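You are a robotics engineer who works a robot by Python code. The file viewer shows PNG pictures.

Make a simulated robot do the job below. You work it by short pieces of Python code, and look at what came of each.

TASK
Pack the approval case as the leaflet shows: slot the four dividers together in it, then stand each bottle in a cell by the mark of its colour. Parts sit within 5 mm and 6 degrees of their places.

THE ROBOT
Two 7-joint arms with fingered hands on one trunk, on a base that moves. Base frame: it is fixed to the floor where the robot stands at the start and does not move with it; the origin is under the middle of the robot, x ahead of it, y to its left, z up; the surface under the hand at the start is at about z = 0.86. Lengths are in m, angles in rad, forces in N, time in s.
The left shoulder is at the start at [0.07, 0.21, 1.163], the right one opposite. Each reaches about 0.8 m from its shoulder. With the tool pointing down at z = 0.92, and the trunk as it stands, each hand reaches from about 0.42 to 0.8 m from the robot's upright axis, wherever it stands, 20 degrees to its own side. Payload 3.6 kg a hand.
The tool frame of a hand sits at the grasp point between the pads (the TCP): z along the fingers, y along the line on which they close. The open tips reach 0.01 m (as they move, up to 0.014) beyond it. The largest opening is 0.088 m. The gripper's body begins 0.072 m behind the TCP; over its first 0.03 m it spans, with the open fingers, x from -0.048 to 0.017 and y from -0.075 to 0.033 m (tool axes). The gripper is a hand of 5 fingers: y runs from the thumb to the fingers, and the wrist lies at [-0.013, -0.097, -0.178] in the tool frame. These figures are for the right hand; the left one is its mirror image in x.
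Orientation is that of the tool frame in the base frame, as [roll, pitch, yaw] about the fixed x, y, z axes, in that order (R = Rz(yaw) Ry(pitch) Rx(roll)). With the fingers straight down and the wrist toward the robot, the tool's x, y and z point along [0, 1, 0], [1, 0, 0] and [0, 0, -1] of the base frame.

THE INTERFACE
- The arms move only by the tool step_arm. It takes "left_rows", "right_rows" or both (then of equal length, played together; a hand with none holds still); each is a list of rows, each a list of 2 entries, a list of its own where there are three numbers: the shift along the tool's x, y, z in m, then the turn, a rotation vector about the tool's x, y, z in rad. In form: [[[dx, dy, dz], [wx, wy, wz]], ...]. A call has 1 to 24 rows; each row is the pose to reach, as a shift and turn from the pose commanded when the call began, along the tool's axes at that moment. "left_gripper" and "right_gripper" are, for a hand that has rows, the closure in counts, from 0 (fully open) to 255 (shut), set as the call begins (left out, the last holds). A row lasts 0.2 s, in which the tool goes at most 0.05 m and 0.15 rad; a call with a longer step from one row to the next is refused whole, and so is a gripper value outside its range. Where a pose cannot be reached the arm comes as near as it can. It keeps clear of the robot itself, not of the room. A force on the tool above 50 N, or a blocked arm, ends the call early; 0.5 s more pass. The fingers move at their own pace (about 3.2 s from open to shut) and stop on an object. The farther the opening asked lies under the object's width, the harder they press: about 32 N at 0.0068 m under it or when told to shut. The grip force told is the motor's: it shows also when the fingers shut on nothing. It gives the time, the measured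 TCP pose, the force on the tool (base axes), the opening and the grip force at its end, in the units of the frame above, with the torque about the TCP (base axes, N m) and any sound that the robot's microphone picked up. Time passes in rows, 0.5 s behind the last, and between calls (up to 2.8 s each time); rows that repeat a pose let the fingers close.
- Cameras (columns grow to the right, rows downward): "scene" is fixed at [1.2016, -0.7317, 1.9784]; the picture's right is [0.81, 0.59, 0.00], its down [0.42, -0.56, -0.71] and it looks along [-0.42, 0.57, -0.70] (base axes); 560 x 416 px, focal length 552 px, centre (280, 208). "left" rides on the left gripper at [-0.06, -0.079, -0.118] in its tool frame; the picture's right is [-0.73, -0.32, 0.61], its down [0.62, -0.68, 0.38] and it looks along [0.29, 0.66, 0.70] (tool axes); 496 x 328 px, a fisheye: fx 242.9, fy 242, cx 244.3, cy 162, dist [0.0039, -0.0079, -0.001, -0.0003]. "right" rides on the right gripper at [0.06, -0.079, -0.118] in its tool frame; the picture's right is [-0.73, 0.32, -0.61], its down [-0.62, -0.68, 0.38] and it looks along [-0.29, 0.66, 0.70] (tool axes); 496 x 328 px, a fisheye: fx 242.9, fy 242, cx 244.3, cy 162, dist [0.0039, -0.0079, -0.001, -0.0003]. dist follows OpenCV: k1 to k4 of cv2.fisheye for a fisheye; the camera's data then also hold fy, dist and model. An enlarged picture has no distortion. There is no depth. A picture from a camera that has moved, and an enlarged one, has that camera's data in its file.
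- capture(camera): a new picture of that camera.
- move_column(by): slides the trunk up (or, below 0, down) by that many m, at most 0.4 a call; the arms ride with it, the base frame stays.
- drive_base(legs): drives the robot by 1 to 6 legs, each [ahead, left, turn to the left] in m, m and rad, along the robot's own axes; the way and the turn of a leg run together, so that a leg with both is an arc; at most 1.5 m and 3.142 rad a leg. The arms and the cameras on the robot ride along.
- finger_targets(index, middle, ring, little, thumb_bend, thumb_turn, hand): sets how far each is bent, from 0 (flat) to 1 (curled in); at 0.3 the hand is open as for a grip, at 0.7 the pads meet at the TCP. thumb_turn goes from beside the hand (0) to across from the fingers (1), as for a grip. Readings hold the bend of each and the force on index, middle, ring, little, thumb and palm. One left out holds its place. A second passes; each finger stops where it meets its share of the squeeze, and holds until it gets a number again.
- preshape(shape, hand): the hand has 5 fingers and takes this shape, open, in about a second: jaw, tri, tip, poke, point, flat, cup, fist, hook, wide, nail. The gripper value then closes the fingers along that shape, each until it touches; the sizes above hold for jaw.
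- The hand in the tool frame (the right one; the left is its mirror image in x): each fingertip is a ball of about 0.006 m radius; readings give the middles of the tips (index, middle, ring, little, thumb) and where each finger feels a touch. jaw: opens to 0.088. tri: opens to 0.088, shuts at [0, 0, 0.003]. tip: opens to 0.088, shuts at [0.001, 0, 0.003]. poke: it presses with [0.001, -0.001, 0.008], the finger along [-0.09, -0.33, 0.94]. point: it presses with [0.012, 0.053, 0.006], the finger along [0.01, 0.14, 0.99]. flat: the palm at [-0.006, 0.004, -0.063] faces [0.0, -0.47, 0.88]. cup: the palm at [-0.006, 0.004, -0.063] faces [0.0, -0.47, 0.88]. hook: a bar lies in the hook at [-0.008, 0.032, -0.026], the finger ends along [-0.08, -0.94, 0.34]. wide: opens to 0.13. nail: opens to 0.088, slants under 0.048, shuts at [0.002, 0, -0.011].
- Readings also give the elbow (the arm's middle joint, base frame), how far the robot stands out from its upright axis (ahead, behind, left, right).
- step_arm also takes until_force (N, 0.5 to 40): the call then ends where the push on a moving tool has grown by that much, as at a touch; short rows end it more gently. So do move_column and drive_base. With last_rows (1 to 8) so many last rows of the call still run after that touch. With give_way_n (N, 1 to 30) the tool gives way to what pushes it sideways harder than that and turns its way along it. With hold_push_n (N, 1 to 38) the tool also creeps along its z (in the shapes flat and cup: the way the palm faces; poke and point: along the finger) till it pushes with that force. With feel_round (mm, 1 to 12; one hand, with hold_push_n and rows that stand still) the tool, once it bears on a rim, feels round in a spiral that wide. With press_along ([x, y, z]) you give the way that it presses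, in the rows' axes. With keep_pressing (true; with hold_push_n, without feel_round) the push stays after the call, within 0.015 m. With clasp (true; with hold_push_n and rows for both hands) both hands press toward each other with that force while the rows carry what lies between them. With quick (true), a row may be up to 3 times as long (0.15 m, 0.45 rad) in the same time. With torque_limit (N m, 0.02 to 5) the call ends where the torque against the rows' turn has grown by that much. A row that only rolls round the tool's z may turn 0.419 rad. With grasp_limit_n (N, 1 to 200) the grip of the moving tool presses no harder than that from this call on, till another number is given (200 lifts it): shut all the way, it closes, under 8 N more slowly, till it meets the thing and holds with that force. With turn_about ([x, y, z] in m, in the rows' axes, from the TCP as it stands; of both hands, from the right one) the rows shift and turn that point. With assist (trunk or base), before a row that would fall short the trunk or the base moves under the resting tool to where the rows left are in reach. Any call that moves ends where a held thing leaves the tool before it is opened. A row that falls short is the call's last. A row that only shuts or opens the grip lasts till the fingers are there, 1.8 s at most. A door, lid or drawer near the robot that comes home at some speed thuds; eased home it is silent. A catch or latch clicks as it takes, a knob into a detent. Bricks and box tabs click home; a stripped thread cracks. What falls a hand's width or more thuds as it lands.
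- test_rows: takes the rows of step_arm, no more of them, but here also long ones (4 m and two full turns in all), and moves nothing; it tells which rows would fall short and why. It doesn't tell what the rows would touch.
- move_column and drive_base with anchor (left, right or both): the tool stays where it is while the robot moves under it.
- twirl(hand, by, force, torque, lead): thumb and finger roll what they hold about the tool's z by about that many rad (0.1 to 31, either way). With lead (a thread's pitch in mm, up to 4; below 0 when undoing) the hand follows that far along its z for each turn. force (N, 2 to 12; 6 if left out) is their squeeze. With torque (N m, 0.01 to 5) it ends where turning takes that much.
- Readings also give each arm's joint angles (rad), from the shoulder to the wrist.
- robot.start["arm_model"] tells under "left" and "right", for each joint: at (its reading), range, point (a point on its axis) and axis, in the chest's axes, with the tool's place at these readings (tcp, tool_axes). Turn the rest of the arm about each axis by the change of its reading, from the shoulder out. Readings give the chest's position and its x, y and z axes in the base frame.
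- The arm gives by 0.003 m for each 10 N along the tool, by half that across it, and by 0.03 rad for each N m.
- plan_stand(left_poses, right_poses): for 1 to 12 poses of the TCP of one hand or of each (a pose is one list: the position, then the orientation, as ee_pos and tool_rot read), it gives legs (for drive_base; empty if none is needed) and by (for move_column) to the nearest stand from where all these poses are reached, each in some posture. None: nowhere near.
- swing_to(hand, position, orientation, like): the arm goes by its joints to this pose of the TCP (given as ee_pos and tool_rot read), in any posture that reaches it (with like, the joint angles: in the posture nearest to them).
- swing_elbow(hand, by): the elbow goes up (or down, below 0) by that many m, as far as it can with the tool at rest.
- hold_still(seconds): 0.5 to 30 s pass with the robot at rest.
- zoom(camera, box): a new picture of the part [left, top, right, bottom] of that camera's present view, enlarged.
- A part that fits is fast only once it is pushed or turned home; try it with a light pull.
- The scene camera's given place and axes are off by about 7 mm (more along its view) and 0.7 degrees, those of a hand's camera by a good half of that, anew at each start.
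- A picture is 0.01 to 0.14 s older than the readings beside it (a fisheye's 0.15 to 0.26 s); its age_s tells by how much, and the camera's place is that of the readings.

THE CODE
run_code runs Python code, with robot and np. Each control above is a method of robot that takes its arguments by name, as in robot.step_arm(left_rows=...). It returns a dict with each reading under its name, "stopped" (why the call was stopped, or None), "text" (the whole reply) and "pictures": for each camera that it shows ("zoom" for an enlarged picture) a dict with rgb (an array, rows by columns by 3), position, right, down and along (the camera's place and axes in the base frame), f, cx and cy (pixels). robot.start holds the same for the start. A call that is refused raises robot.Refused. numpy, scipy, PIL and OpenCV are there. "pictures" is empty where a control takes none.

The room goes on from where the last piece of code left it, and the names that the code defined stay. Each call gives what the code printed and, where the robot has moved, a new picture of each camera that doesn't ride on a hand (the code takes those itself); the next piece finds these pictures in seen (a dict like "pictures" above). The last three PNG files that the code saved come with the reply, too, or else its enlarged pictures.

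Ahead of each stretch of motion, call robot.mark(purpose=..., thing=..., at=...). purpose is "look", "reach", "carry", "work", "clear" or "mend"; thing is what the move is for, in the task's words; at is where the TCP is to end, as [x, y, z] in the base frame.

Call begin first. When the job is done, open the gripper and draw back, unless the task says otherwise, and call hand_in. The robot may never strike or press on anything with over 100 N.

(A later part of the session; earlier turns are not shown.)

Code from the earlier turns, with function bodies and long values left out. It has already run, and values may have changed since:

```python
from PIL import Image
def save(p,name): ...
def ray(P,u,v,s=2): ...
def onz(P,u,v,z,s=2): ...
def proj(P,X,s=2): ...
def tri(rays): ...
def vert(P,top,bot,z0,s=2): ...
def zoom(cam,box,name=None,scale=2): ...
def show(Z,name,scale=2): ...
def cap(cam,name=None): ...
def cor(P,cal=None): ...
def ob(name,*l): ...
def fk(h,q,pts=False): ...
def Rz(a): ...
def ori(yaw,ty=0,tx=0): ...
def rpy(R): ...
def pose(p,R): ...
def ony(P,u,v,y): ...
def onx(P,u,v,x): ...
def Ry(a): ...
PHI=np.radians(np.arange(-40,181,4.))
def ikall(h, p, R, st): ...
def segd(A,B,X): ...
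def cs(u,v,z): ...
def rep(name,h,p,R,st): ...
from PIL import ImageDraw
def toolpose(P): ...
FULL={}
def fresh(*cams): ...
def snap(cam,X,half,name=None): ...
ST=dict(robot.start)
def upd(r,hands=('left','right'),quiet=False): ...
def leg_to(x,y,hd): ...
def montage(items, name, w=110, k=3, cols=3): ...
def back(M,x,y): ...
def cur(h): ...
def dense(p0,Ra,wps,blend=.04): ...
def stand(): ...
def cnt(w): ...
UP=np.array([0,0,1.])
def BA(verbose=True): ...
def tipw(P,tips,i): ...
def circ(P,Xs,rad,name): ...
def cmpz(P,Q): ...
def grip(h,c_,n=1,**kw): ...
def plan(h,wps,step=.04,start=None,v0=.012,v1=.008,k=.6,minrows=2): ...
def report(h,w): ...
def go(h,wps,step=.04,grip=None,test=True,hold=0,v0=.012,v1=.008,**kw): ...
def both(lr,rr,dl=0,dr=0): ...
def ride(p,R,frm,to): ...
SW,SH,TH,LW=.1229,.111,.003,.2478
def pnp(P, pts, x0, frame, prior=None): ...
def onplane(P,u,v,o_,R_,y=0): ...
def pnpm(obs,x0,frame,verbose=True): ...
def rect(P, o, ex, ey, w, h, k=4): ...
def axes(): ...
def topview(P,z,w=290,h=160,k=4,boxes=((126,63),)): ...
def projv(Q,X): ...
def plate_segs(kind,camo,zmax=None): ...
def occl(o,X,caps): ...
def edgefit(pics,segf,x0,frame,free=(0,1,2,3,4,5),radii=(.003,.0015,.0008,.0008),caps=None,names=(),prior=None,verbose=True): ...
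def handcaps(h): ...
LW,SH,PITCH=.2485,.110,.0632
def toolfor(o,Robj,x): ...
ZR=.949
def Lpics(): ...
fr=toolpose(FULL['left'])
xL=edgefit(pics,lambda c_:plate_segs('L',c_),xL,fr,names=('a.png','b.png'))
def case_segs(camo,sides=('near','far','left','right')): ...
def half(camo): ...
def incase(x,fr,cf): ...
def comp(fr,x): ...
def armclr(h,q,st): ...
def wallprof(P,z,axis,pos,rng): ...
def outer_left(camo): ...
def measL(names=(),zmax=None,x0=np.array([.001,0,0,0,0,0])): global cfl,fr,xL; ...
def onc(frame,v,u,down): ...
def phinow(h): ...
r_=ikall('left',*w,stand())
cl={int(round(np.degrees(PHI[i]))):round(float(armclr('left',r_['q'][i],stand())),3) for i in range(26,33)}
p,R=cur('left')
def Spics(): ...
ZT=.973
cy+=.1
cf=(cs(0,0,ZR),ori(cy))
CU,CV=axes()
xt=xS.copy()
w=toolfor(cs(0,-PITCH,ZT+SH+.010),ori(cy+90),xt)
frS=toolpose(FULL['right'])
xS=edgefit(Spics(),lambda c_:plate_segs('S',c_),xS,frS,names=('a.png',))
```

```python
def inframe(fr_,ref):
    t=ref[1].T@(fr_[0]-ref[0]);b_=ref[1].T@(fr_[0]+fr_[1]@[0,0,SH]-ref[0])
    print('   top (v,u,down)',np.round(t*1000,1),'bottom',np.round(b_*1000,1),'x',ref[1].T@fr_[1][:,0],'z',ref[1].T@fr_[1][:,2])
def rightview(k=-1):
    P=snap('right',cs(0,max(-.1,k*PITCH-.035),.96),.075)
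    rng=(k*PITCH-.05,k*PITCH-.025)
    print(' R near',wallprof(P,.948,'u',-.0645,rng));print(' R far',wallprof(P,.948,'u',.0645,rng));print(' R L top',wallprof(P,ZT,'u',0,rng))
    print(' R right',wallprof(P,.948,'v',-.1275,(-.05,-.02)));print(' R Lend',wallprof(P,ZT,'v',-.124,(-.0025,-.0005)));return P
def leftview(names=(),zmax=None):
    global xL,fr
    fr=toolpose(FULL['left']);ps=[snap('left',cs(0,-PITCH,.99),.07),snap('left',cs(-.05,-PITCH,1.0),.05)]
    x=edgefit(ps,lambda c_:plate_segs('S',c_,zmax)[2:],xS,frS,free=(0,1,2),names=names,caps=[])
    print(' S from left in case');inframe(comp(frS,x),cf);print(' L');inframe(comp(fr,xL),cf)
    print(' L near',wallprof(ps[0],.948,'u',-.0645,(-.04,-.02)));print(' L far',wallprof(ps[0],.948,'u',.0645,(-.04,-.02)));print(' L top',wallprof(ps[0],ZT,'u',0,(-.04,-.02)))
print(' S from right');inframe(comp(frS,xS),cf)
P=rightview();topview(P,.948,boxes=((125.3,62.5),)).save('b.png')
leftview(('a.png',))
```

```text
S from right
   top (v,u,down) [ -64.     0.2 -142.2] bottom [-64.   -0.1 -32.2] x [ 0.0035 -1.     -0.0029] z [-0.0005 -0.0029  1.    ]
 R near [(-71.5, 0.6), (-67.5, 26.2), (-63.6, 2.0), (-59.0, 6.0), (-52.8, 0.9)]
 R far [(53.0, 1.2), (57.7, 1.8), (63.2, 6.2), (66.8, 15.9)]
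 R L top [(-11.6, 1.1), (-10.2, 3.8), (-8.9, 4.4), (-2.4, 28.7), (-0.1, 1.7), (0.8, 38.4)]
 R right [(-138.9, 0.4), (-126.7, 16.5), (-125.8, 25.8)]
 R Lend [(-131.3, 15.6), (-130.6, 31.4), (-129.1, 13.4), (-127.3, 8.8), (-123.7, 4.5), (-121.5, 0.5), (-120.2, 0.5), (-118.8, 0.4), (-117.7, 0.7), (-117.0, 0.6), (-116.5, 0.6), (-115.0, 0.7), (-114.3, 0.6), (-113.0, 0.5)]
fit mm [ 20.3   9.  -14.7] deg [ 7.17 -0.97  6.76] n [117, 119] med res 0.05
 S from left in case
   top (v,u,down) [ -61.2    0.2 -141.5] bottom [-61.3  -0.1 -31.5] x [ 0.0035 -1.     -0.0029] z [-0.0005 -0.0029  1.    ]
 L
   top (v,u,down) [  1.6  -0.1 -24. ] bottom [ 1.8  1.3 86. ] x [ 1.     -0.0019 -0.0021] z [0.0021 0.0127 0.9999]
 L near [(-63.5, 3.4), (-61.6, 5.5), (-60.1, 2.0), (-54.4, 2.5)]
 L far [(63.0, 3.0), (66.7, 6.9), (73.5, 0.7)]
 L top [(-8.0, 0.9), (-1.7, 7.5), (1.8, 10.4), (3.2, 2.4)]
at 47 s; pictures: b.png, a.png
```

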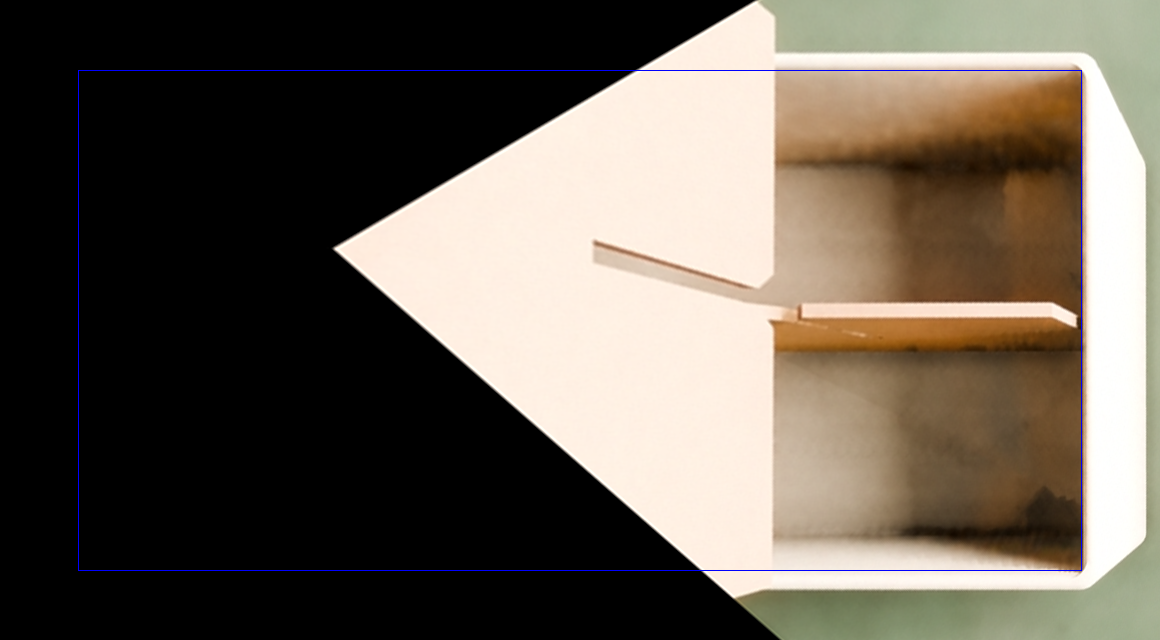

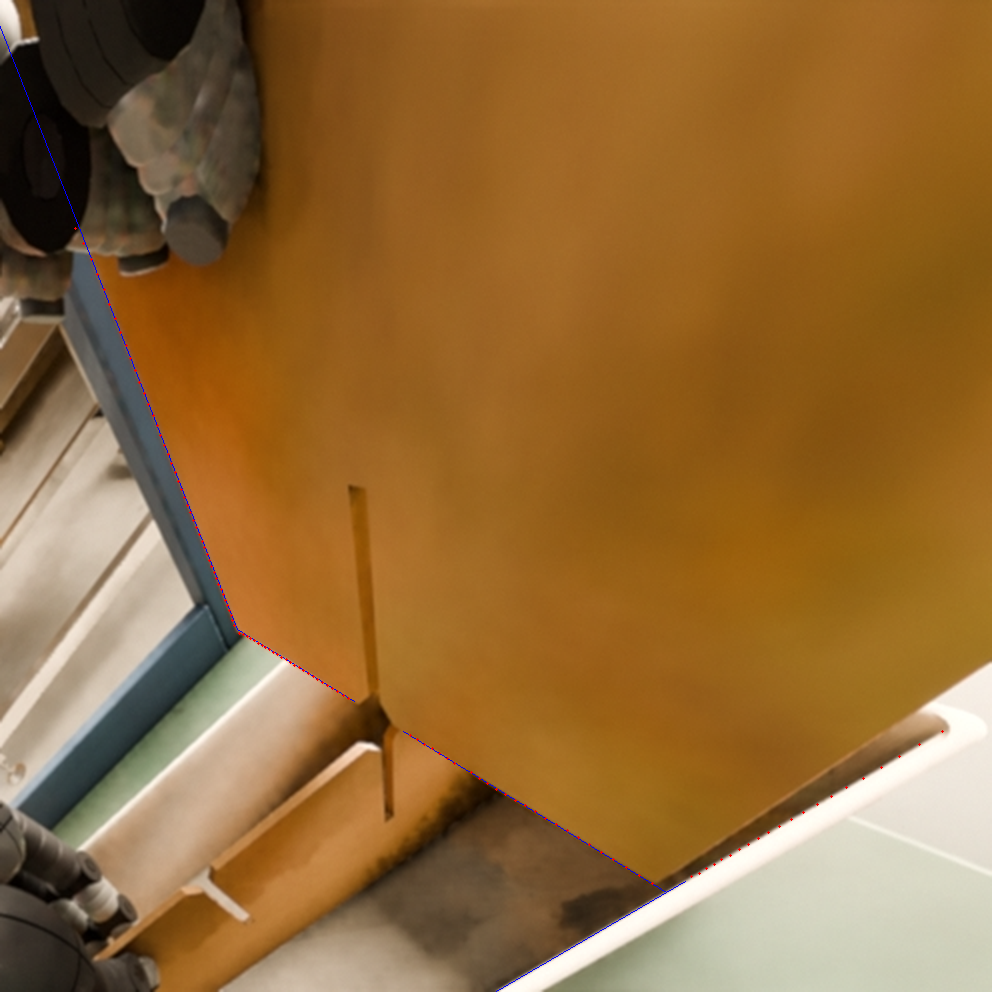

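```python
p,R=cur('right');d=CV*.0012-CU*.0004
robot.mark(purpose='work',thing='short divider',at=[float(x) for x in p-UP*.118])
r=go('right',[(p+d-UP*.005,R,.002),(p+d-UP*.0275,R)],step=.005,until_force=4)
def measS(k=-1,names=(),zmax=None):
    global xS,frS
    fresh('left','right');frS=toolpose(FULL['right'])
    xS=edgefit(Spics(),lambda c_:plate_segs('S',c_,zmax),xS,frS,names=names[:1]);inframe(comp(frS,xS),cf);return rightview(k)
P=measS(-1,('a.png',))
K10={'L':snap('left',cs(0,-PITCH,.97),.07,'b.png')}
```

```text
t 48.4 stopped: None base [0.1388, 0.0115, -0.26] chest [0.147, 0.0098, 1.3614]
  extra {'left_touch': [[-0.0044, 0.0007, 0.0004], [0.0105, 0.0016, 0.002], None, None, [-0.0009, -0.0011, 0.0029]], 'right_touch': [[0.0051, 0.0046, 0.0036], [-0.0115, 0.0022, 0.0016], None, None, [0.0002, 0.0009, 0.0016]], "right joints allow a turn about the tool's z of": [1.047, -0.175]}
  right [0.6333, -0.3489, 1.0469] [3.017, -0.01, 3.054] F [-0.5, 0.2, 1.1] M [0.0, -0.04, -0.04] w 0.0001 g 28.9 ff [18.8, 9.9, 0.1, 0.1, 28.8, 0.1] elb [0.3647, -0.4345, 1.3129] q [1.408, 0.663, -1.822, 0.916, 2.498, -1.267, -1.765]
   right at [ 0.6342 -0.3491  1.0471] err mm [ 1.3  0.7 -0. ] deg [ 0.04 -0.09 -0.03]
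fit mm [ 20.6   6.4 -15.7] deg [ 7.19 -0.98  6.78] n [238] med res 0.01
   top (v,u,down) [ -61.8    0.9 -114.7] bottom [-61.8   0.8  -4.7] x [ 0.0045 -1.     -0.0013] z [ 0.     -0.0013  1.    ]
 R near [(-75.0, 0.6), (-69.8, 0.6), (-67.2, 25.1), (-63.5, 1.9), (-59.2, 5.2)]
 R far [(56.3, 1.8), (61.3, 5.7), (65.0, 15.3)]
 R L top [(-11.3, 3.1), (-10.2, 4.0), (-3.2, 27.6), (-0.8, 1.9), (0.1, 36.7)]
 R right [(-138.8, 0.5), (-126.0, 14.6), (-125.0, 27.8)]
 R Lend [(-131.1, 14.7), (-130.3, 32.2), (-128.9, 0.6), (-126.5, 9.5), (-125.0, 8.6), (-123.2, 3.4), (-116.8, 0.4)]
at 48 s; pictures: scene, a.png, b.png
```

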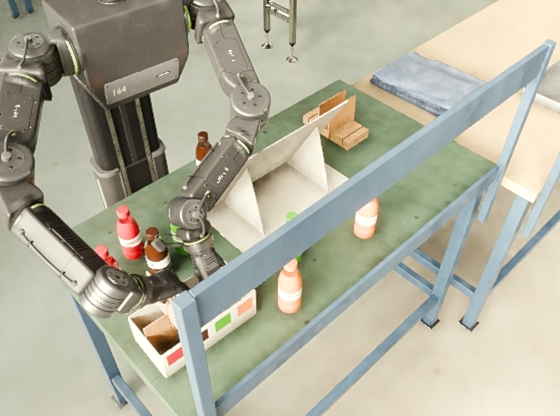

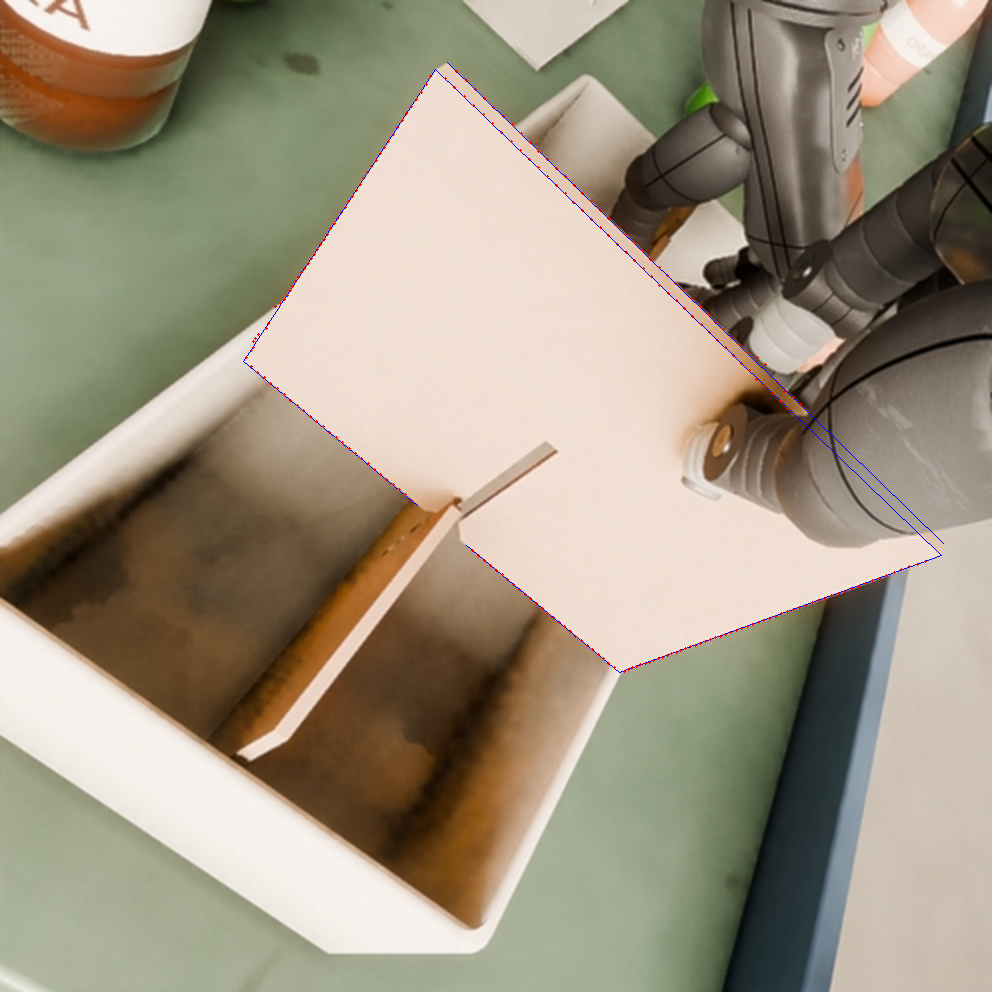

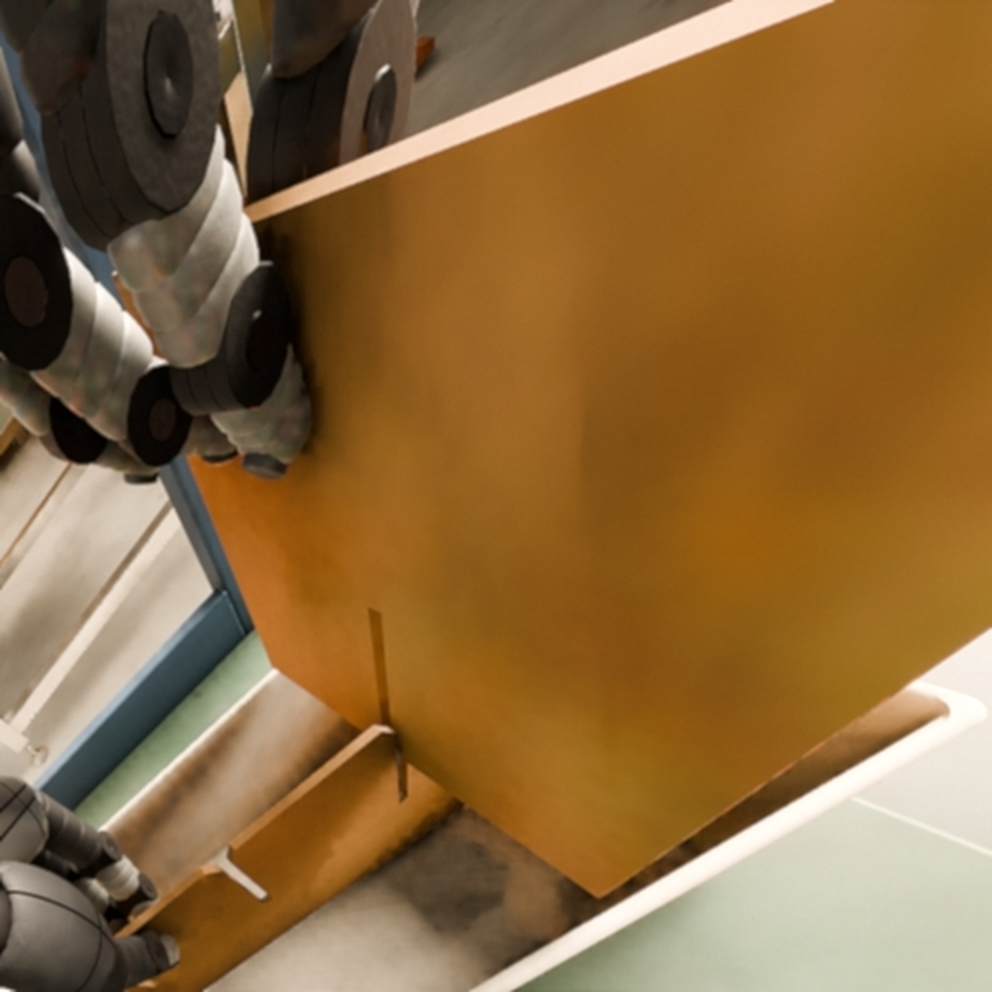

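```python
o_,Ro=comp(frS,xS)
Pz=snap('right',o_+Ro@[0,0,.1],.02);Pw=snap('right',o_+Ro@[0,0,.1],.06)
Image.fromarray(rect(Pz,o_+Ro@[0,-TH/2,.09],-Ro[:,0],Ro[:,2],50,80,12)).save('a.png')
Image.fromarray(rect(Pw,o_+Ro@[0,-TH/2,.09],-Ro[:,0],Ro[:,2],150,100,8)).save('b.png')
print(Ro.T@(cor(Pz)['position']-o_))
PL=snap('left',o_+Ro@[0,0,.1],.05)
Image.fromarray(rect(PL,o_+Ro@[0,TH/2,.09],-Ro[:,0],Ro[:,2],150,100,8)).save('c.png')
print(Ro.T@(cor(PL)['position']-o_))
```

```text
[ 0.0292 -0.1084 -0.0972]
[ 0.0623  0.0505 -0.0207]
at 48 s; pictures: a.png, b.png, c.png
```

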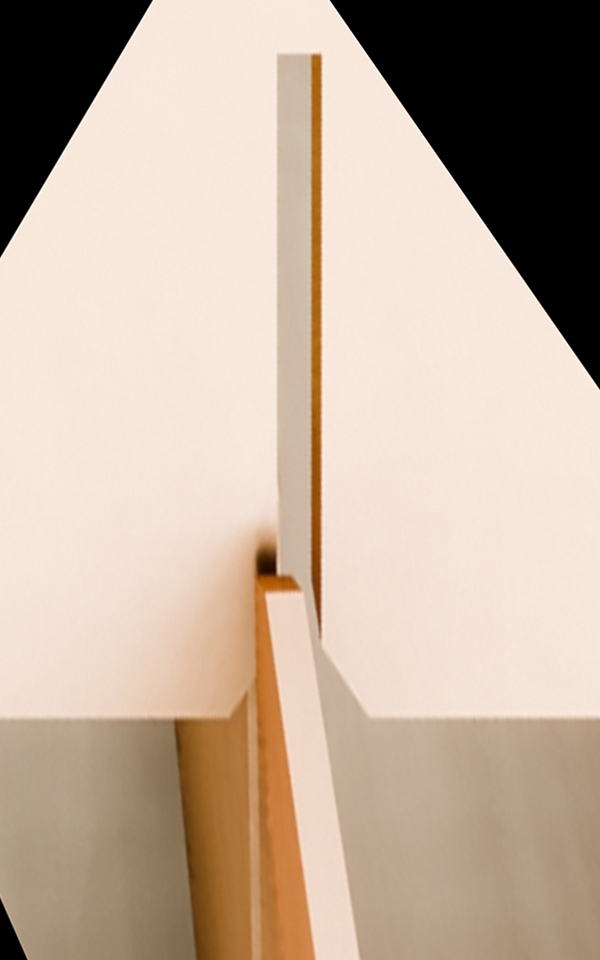

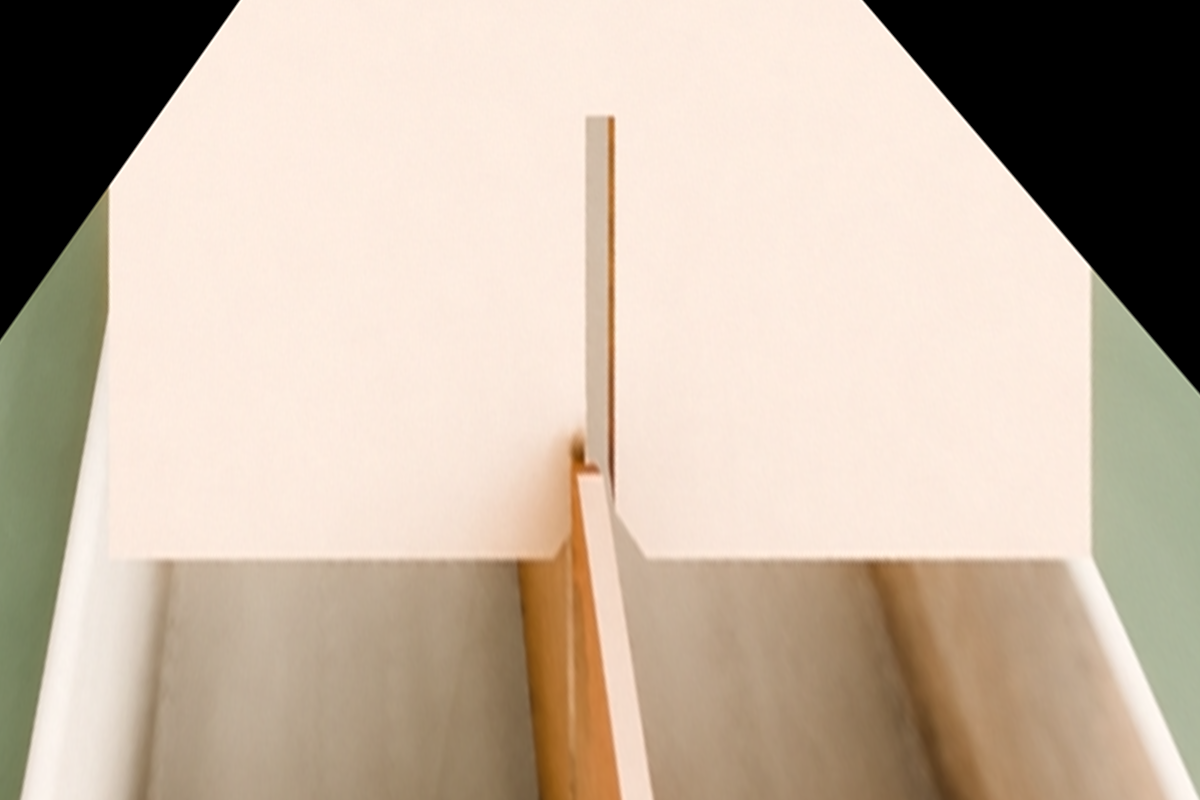

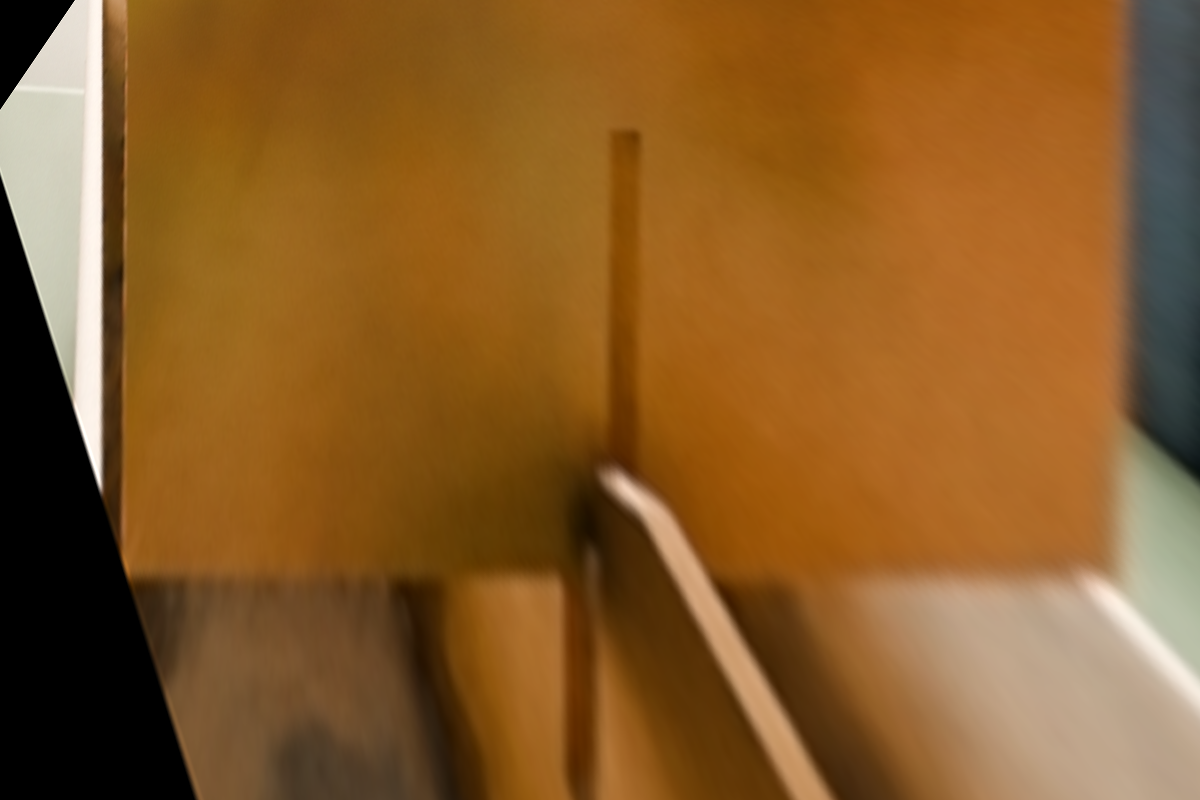

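```python
p,R=cur('right');d=-CU*.0015-CV*.0003
rows,_=plan('right',[(p+d-UP*.092,R)],step=.01);print(robot.test_rows(right_rows=rows)['text'])
r=go('right',[(p+d-UP*.001,R,.0005),(p+d-UP*.012,R)],step=.004,v0=.001,until_force=4)
P=measS(-1,('a.png',))
K10={'L':snap('left',cs(0,-PITCH,.97),.07,'b.png')}
```

```text
every row is in reach
right fingertips at the last pose, as now bent (base frame): [[0.627, -0.341, 0.952], [0.644, -0.345, 0.952], [0.657, -0.336, 0.957], [0.673, -0.338, 0.965], [0.631, -0.352, 0.952]]
t 49.9 stopped: None base [0.1388, 0.0115, -0.26] chest [0.147, 0.0098, 1.3614]
  extra {'left_touch': [[-0.0052, 0.001, 0.0009], [0.0099, 0.0013, 0.0012], None, None, [-0.0012, -0.002, 0.0021]], 'right_touch': [[0.0047, 0.0046, 0.0025], [-0.0107, 0.0028, 0.0013], None, None, [0.0, 0.0014, 0.0016]], "right joints allow a turn about the tool's z of": [1.047, -0.175]}
  right [0.6318, -0.3492, 1.0343] [3.017, -0.012, 3.054] F [0.0, -0.2, -0.4] M [-0.04, -0.01, -0.02] w 0.0001 g 29.2 ff [18.8, 9.9, 0.0, 0.0, 28.7, 0.0] elb [0.3617, -0.4304, 1.305] q [1.381, 0.654, -1.813, 0.897, 2.492, -1.26, -1.782]
   right at [ 0.6319 -0.3493  1.0363] err mm [-0.7 -0.2  1.2] deg [-0.08 -0.02  0.04]
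fit mm [ 20.6   6.5 -15.7] deg [ 7.2  -0.98  6.78] n [238] med res 0.0
   top (v,u,down) [ -62.5   -1.2 -103.9] bottom [-62.6  -1.3   6.1] x [ 0.0038 -1.     -0.0006] z [-0.0015 -0.0006  1.    ]
 R near [(-75.5, 0.6), (-70.7, 0.6), (-68.2, 25.9), (-64.5, 2.1), (-60.1, 5.1), (-54.2, 3.4), (-52.8, 1.1)]
 R far [(55.2, 1.6), (61.5, 5.7), (65.0, 16.0)]
 R L top [(-11.6, 2.9), (-9.4, 4.2), (-3.7, 27.9), (-1.2, 2.0), (-0.3, 35.7), (0.4, 0.7)]
 R right [(-137.9, 0.5), (-126.3, 15.6), (-125.5, 26.7)]
 R Lend [(-131.8, 14.5), (-131.1, 33.3), (-126.5, 10.1), (-124.5, 8.3), (-123.5, 1.9), (-118.0, 0.4), (-117.0, 0.6), (-116.5, 0.5)]
at 50 s; pictures: scene, a.png, b.png
```

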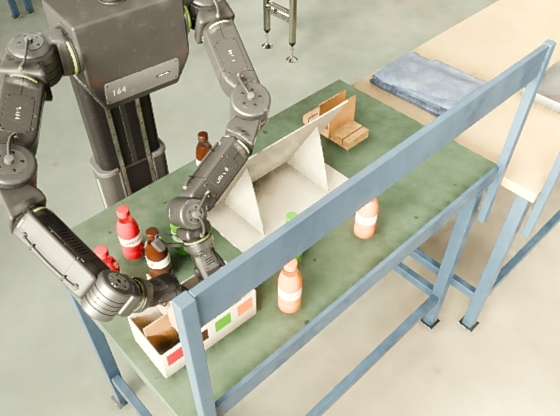

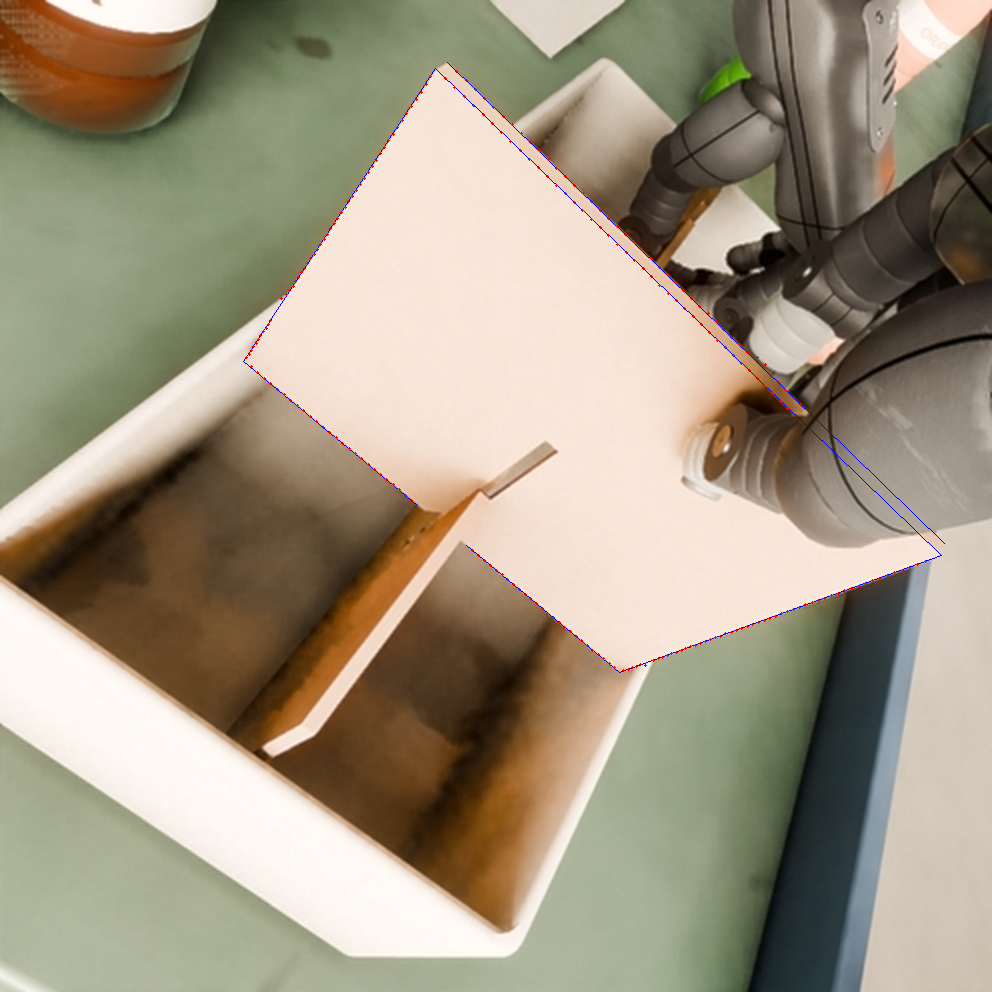

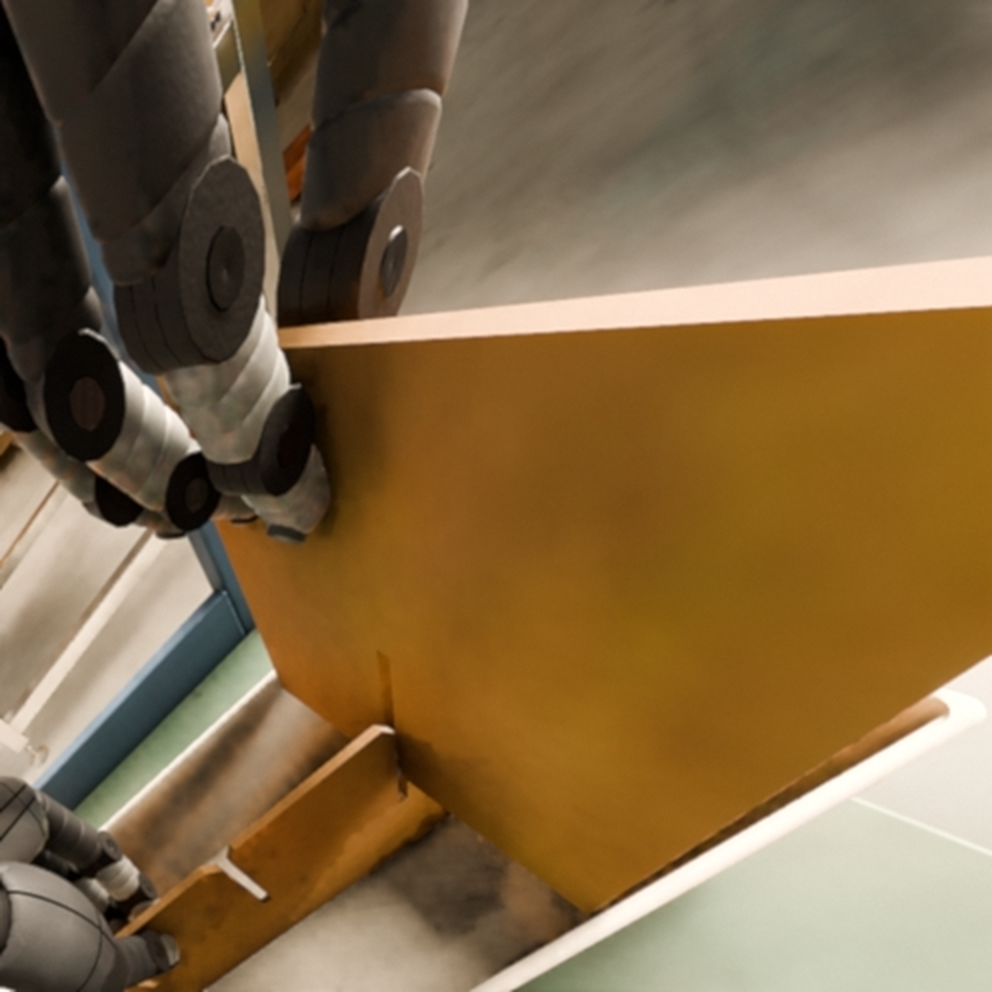

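```python
p,R=cur('right')
r=go('right',[(p-UP*.0835,R)],step=.005,v1=.001,until_force=4)
P=measS(-1,('a.png',))
K10={'L':snap('left',cs(0,-PITCH,.96),.07,'b.png')}
fresh('scene');x=snap('scene',cs(0,-.08,.96),.1,'c.png')
```

```text
t 54.1 stopped: stopped in row 19 (right hand): the force on the tool changed by as much as was asked; the commanded pose now lies on the row's line, as far along as the tool got base [0.1388, 0.0115, -0.26] chest [0.1468, 0.01, 1.3613]
  extra {'left_touch': [[-0.0046, 0.0008, 0.0016], [0.0097, 0.0011, 0.0022], None, None, [-0.001, -0.0015, 0.0021]], 'right_touch': [[0.0058, 0.0043, 0.0027], [-0.0111, 0.0021, 0.0021], None, None, [-0.0008, 0.0005, 0.0017]], "right joints allow a turn about the tool's z of": [1.222, 0.0], 'stopped in row 19 (right hand)': "the force on the tool changed by as much as was asked; the commanded pose now lies on the row's line, as far along as the tool got"}
  right [0.6334, -0.3492, 0.9578] [3.019, -0.01, 3.054] F [-0.6, -1.0, 0.3] M [-0.01, 0.02, -0.03] w 0.0001 g 28.5 ff [18.7, 10.0, 0.0, 0.1, 29.1, 0.0] elb [0.3818, -0.3884, 1.2513] q [1.192, 0.482, -1.735, 0.55, 2.48, -1.312, -1.963]
   right at [ 0.6324 -0.3486  0.9579] err mm [0.5 0.7 5.2] deg [-0.02  0.08 -0.09]
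fit mm [ 20.6   6.9 -15.6] deg [ 7.52 -1.2   7.12] n [184] med res 0.04
   top (v,u,down) [-61.2  -1.  -25.6] bottom [-62.   -0.8  84.4] x [ 0.0116 -0.9999  0.0017] z [-0.0074  0.0016  1.    ]
 R near [(-71.7, 0.8), (-68.7, 22.4), (-65.0, 2.0), (-55.0, 3.9)]
 R far [(62.2, 5.4), (64.5, 2.2), (65.8, 15.9), (67.0, 0.8)]
 R L top [(-10.7, 1.5), (-3.1, 23.9), (0.2, 8.8), (7.8, 1.0)]
 R right [(-125.0, 18.3), (-124.2, 22.0), (-117.2, 0.6)]
 R Lend [(-133.4, 25.9), (-130.4, 0.9), (-128.6, 0.5), (-126.0, 9.7), (-125.2, 9.6), (-124.5, 10.5), (-122.2, 4.9)]
at 54 s; pictures: scene, a.png, b.png, c.png
```

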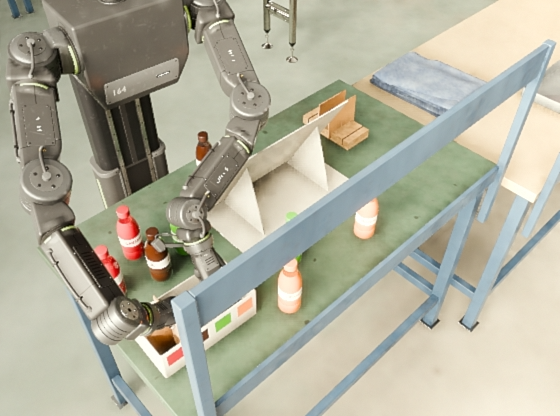

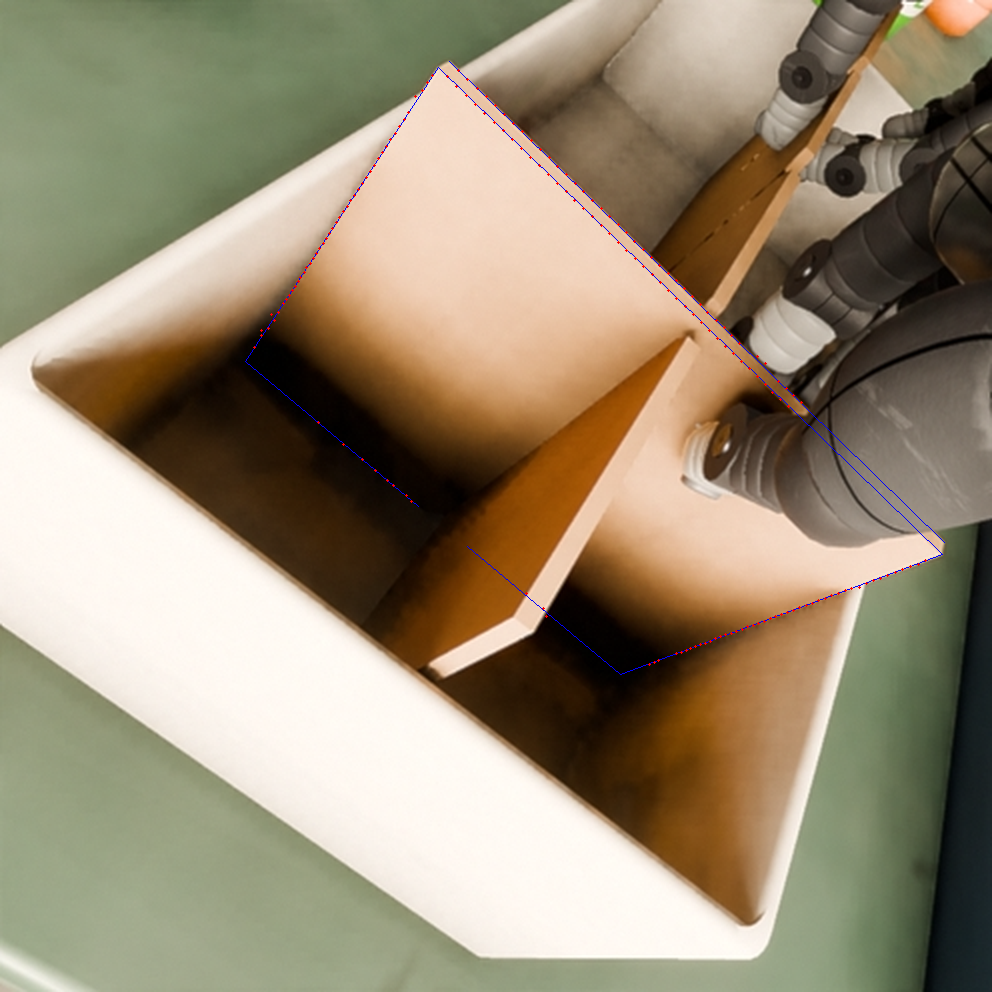

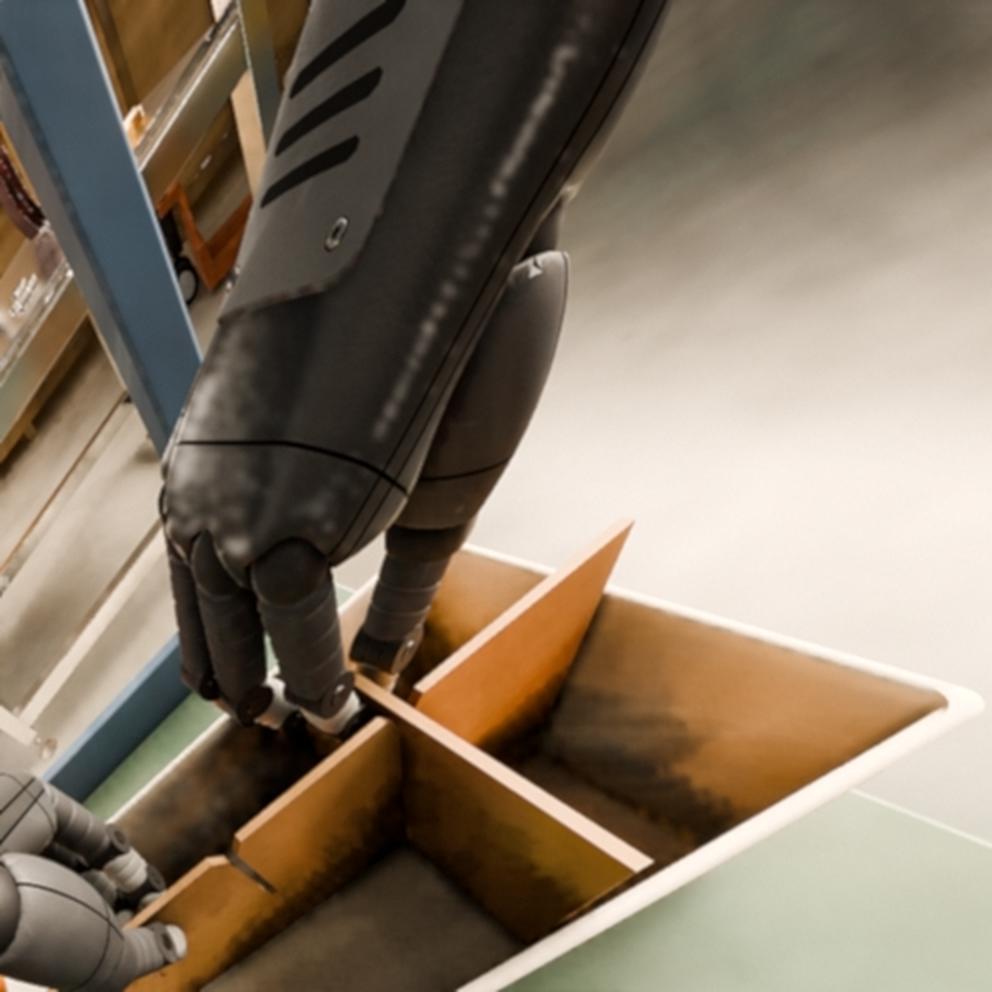

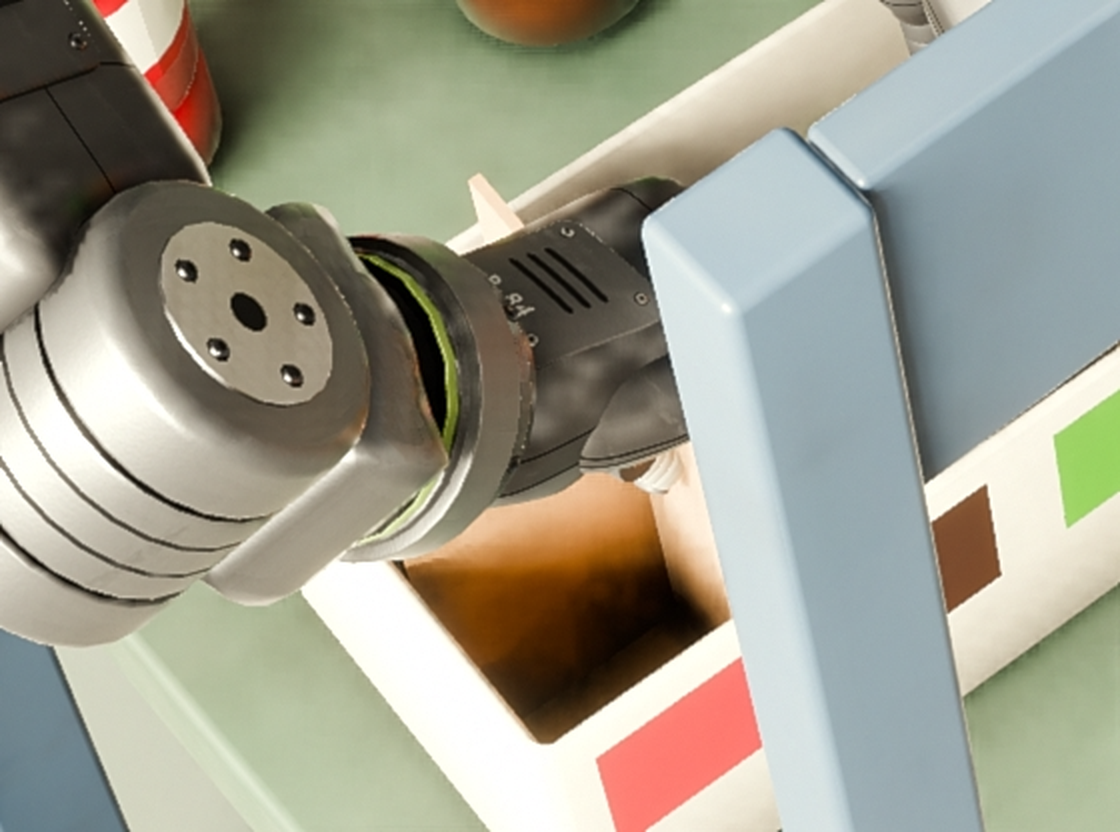

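```python
p,R=cur('right')
robot.mark(purpose='clear',thing='short divider',at=[float(x) for x in p+UP*.2])
r=upd(robot.finger_targets(index=.672,middle=.683,thumb_bend=.714,hand='right'),hands=('right',));print(r['right_fingertips'],r['right_bend'])
P=measS(-1,('a.png',),zmax=.06)
```

```text
t 56.3 stopped: None base [0.1388, 0.0115, -0.26] chest [0.1468, 0.0098, 1.3614]
  extra {'left_mean force': [-0.31, -0.04, 0.26], 'left_touch': [[-0.0055, 0.0014, 0.0013], [0.0099, 0.0015, 0.0021], None, None, [-0.0012, -0.0019, 0.0022]], 'right_mean force': [-0.1, 0.11, 0.05], 'right_touch': [[0.0074, 0.004, 0.0021], [-0.0094, 0.0032, 0.0028], None, None, [-0.002, 0.0001, 0.0018]]}
  right [0.6324, -0.3488, 0.9581] [3.019, -0.01, 3.054] F [0.0, 1.3, 0.5] M [0.01, 0.02, 0.0] w 0.0013 g 1.3 ff [1.0, 0.4, 0.0, 0.0, 1.2, 0.1] elb [0.3812, -0.3907, 1.2538] q [1.194, 0.494, -1.735, 0.572, 2.478, -1.302, -1.955]
[[0.006, 0.0087, 0.0029], [-0.0099, 0.0082, 0.0038], [-0.0226, 0.016, 0.0007], [-0.0381, 0.0176, -0.0106], [-0.0011, -0.0049, 0.0006]] [0.68, 0.68, 0.61, 0.6, 0.65, 1.0]
fit mm [ 20.4   5.5 -20.8] deg [ 6.25 -1.22  4.01] n [112] med res 0.04
   top (v,u,down) [-63.2   0.5 -32.6] bottom [-61.3   1.2  77.3] x [-0.0425 -0.9991  0.0064] z [0.0173 0.0057 0.9998]
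 R near [(-70.2, 0.8), (-67.0, 24.1), (-63.4, 2.3), (-54.0, 4.2)]
 R far [(65.8, 5.8), (68.2, 2.4), (69.3, 16.9)]
 R L top [(-10.3, 1.8), (-7.2, 1.0), (-0.7, 25.8), (2.8, 11.6), (11.1, 0.9)]
 R right [(-124.5, 18.9), (-123.8, 24.6), (-116.7, 0.7)]
 R Lend [(-132.9, 29.1), (-131.2, 0.9), (-128.3, 10.8), (-127.7, 10.4), (-122.5, 7.0), (-117.2, 0.4), (-113.5, 0.5)]
at 56 s; pictures: scene, a.png
```

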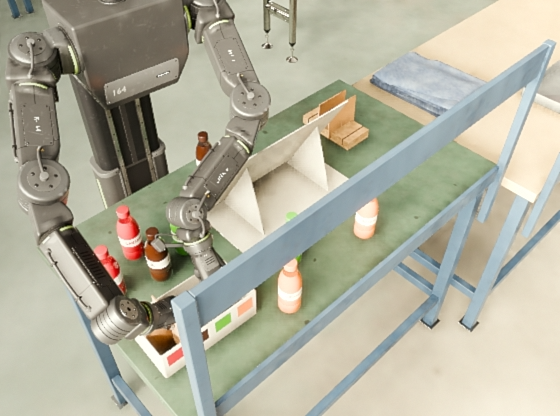

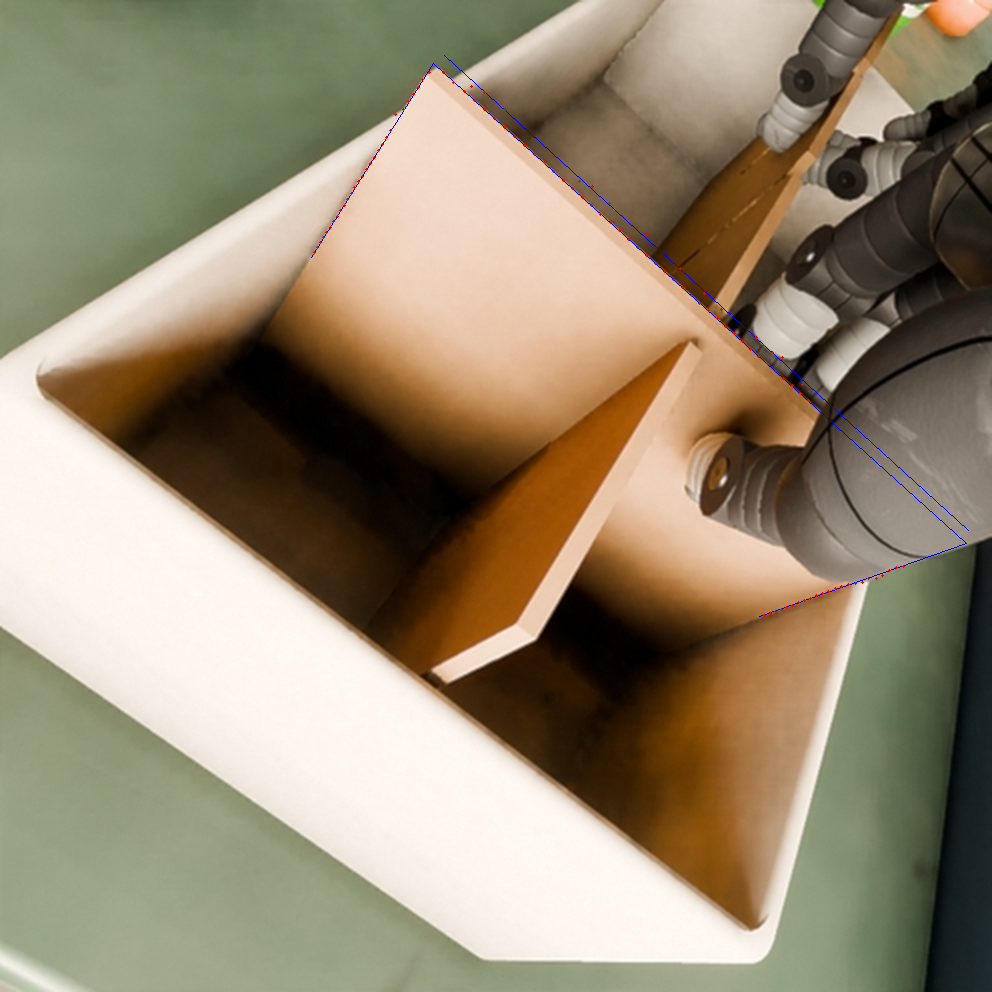

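```python
def topfit(P,kind,v0=0,names=(),x0=None,ref=None,rad=(.004,.002,.001)):
    # yaw and place of a seated divider from its top face, as one bright band
    pass
def band(P,z,axis,pos,rng): return [q for q in wallprof(P,z,axis,pos,rng) if q[1]>2.5]
P=snap('right',cs(0,-PITCH,ZT),.07)
print(band(P,ZT,'v',-PITCH,(-.056,-.050)),band(P,ZT,'v',-PITCH,(-.016,-.010)),band(P,ZT,'v',-PITCH,(.012,.018)))
p,R=cur('right');piv=cs(0,-PITCH,p[2]);Q=Rz(np.radians(-2.5))
robot.mark(purpose='work',thing='short divider',at=[float(x) for x in p])
r=go('right',[(piv+Q@(p-piv),Q@R)],step=.006)
P=snap('right',cs(0,-PITCH,ZT),.07)
print(band(P,ZT,'v',-PITCH,(-.056,-.050)),band(P,ZT,'v',-PITCH,(-.016,-.010)),band(P,ZT,'v',-PITCH,(.012,.018)))
def grid(P,z,name,k=4):
    im=topview(P,z,k=k,boxes=((125.3,62.5),));d=ImageDraw.Draw(im)
    for v in (-PITCH,0,PITCH):
        for y0,y1 in ((0,16),(144,160)): d.line([(145+v*1000)*k,y0*k,(145+v*1000)*k,y1*k],fill=(0,0,255))
    for x0,x1 in ((0,18),(272,290)): d.line([x0*k,80*k,x1*k,80*k],fill=(0,0,255))
    im.save(name)
grid(P,ZT,'a.png');fresh('left');grid(snap('left',cs(0,-.03,.96),.1),ZT,'b.png')
```

```text
[(-61.0, 4.0), (-57.7, 22.4)] [(-59.0, 3.9), (-55.7, 29.0)] [(-73.5, 3.3), (-54.4, 15.6), (-53.4, 6.0), (-51.5, 3.6)]
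t 57.3 stopped: None base [0.1388, 0.0115, -0.26] chest [0.1469, 0.0099, 1.3614]
  extra {'left_touch': [[-0.0052, 0.0017, 0.0011], [0.0098, 0.0008, 0.0015], None, None, [-0.0003, -0.0018, 0.0012]], 'right_touch': [[0.0071, 0.0049, 0.0015], [-0.0092, 0.0029, 0.003], None, None, [-0.002, 0.0011, 0.0017]], "right joints allow a turn about the tool's z of": [1.222, 0.0]}
  right [0.6326, -0.3506, 0.9569] [3.014, -0.015, 3.014] F [0.3, 0.0, -0.3] M [0.0, -0.04, -0.02] w 0.0012 g 1.7 ff [1.4, 0.5, 0.0, 0.0, 1.2, 0.0] elb [0.3747, -0.4001, 1.2544] q [1.192, 0.527, -1.73, 0.625, 2.478, -1.262, -1.918]
   right at [ 0.6297 -0.3501  0.9585] err mm [-3.4 -0.4 -1.6] deg [0.15 0.17 0.22]
[(-59.0, 4.4), (-55.7, 28.8)] [(-60.0, 3.4), (-56.7, 28.9)] [(-74.8, 4.6), (-57.5, 19.8), (-56.2, 4.6), (-52.4, 4.3)]
at 57 s; pictures: scene, a.png, b.png
```

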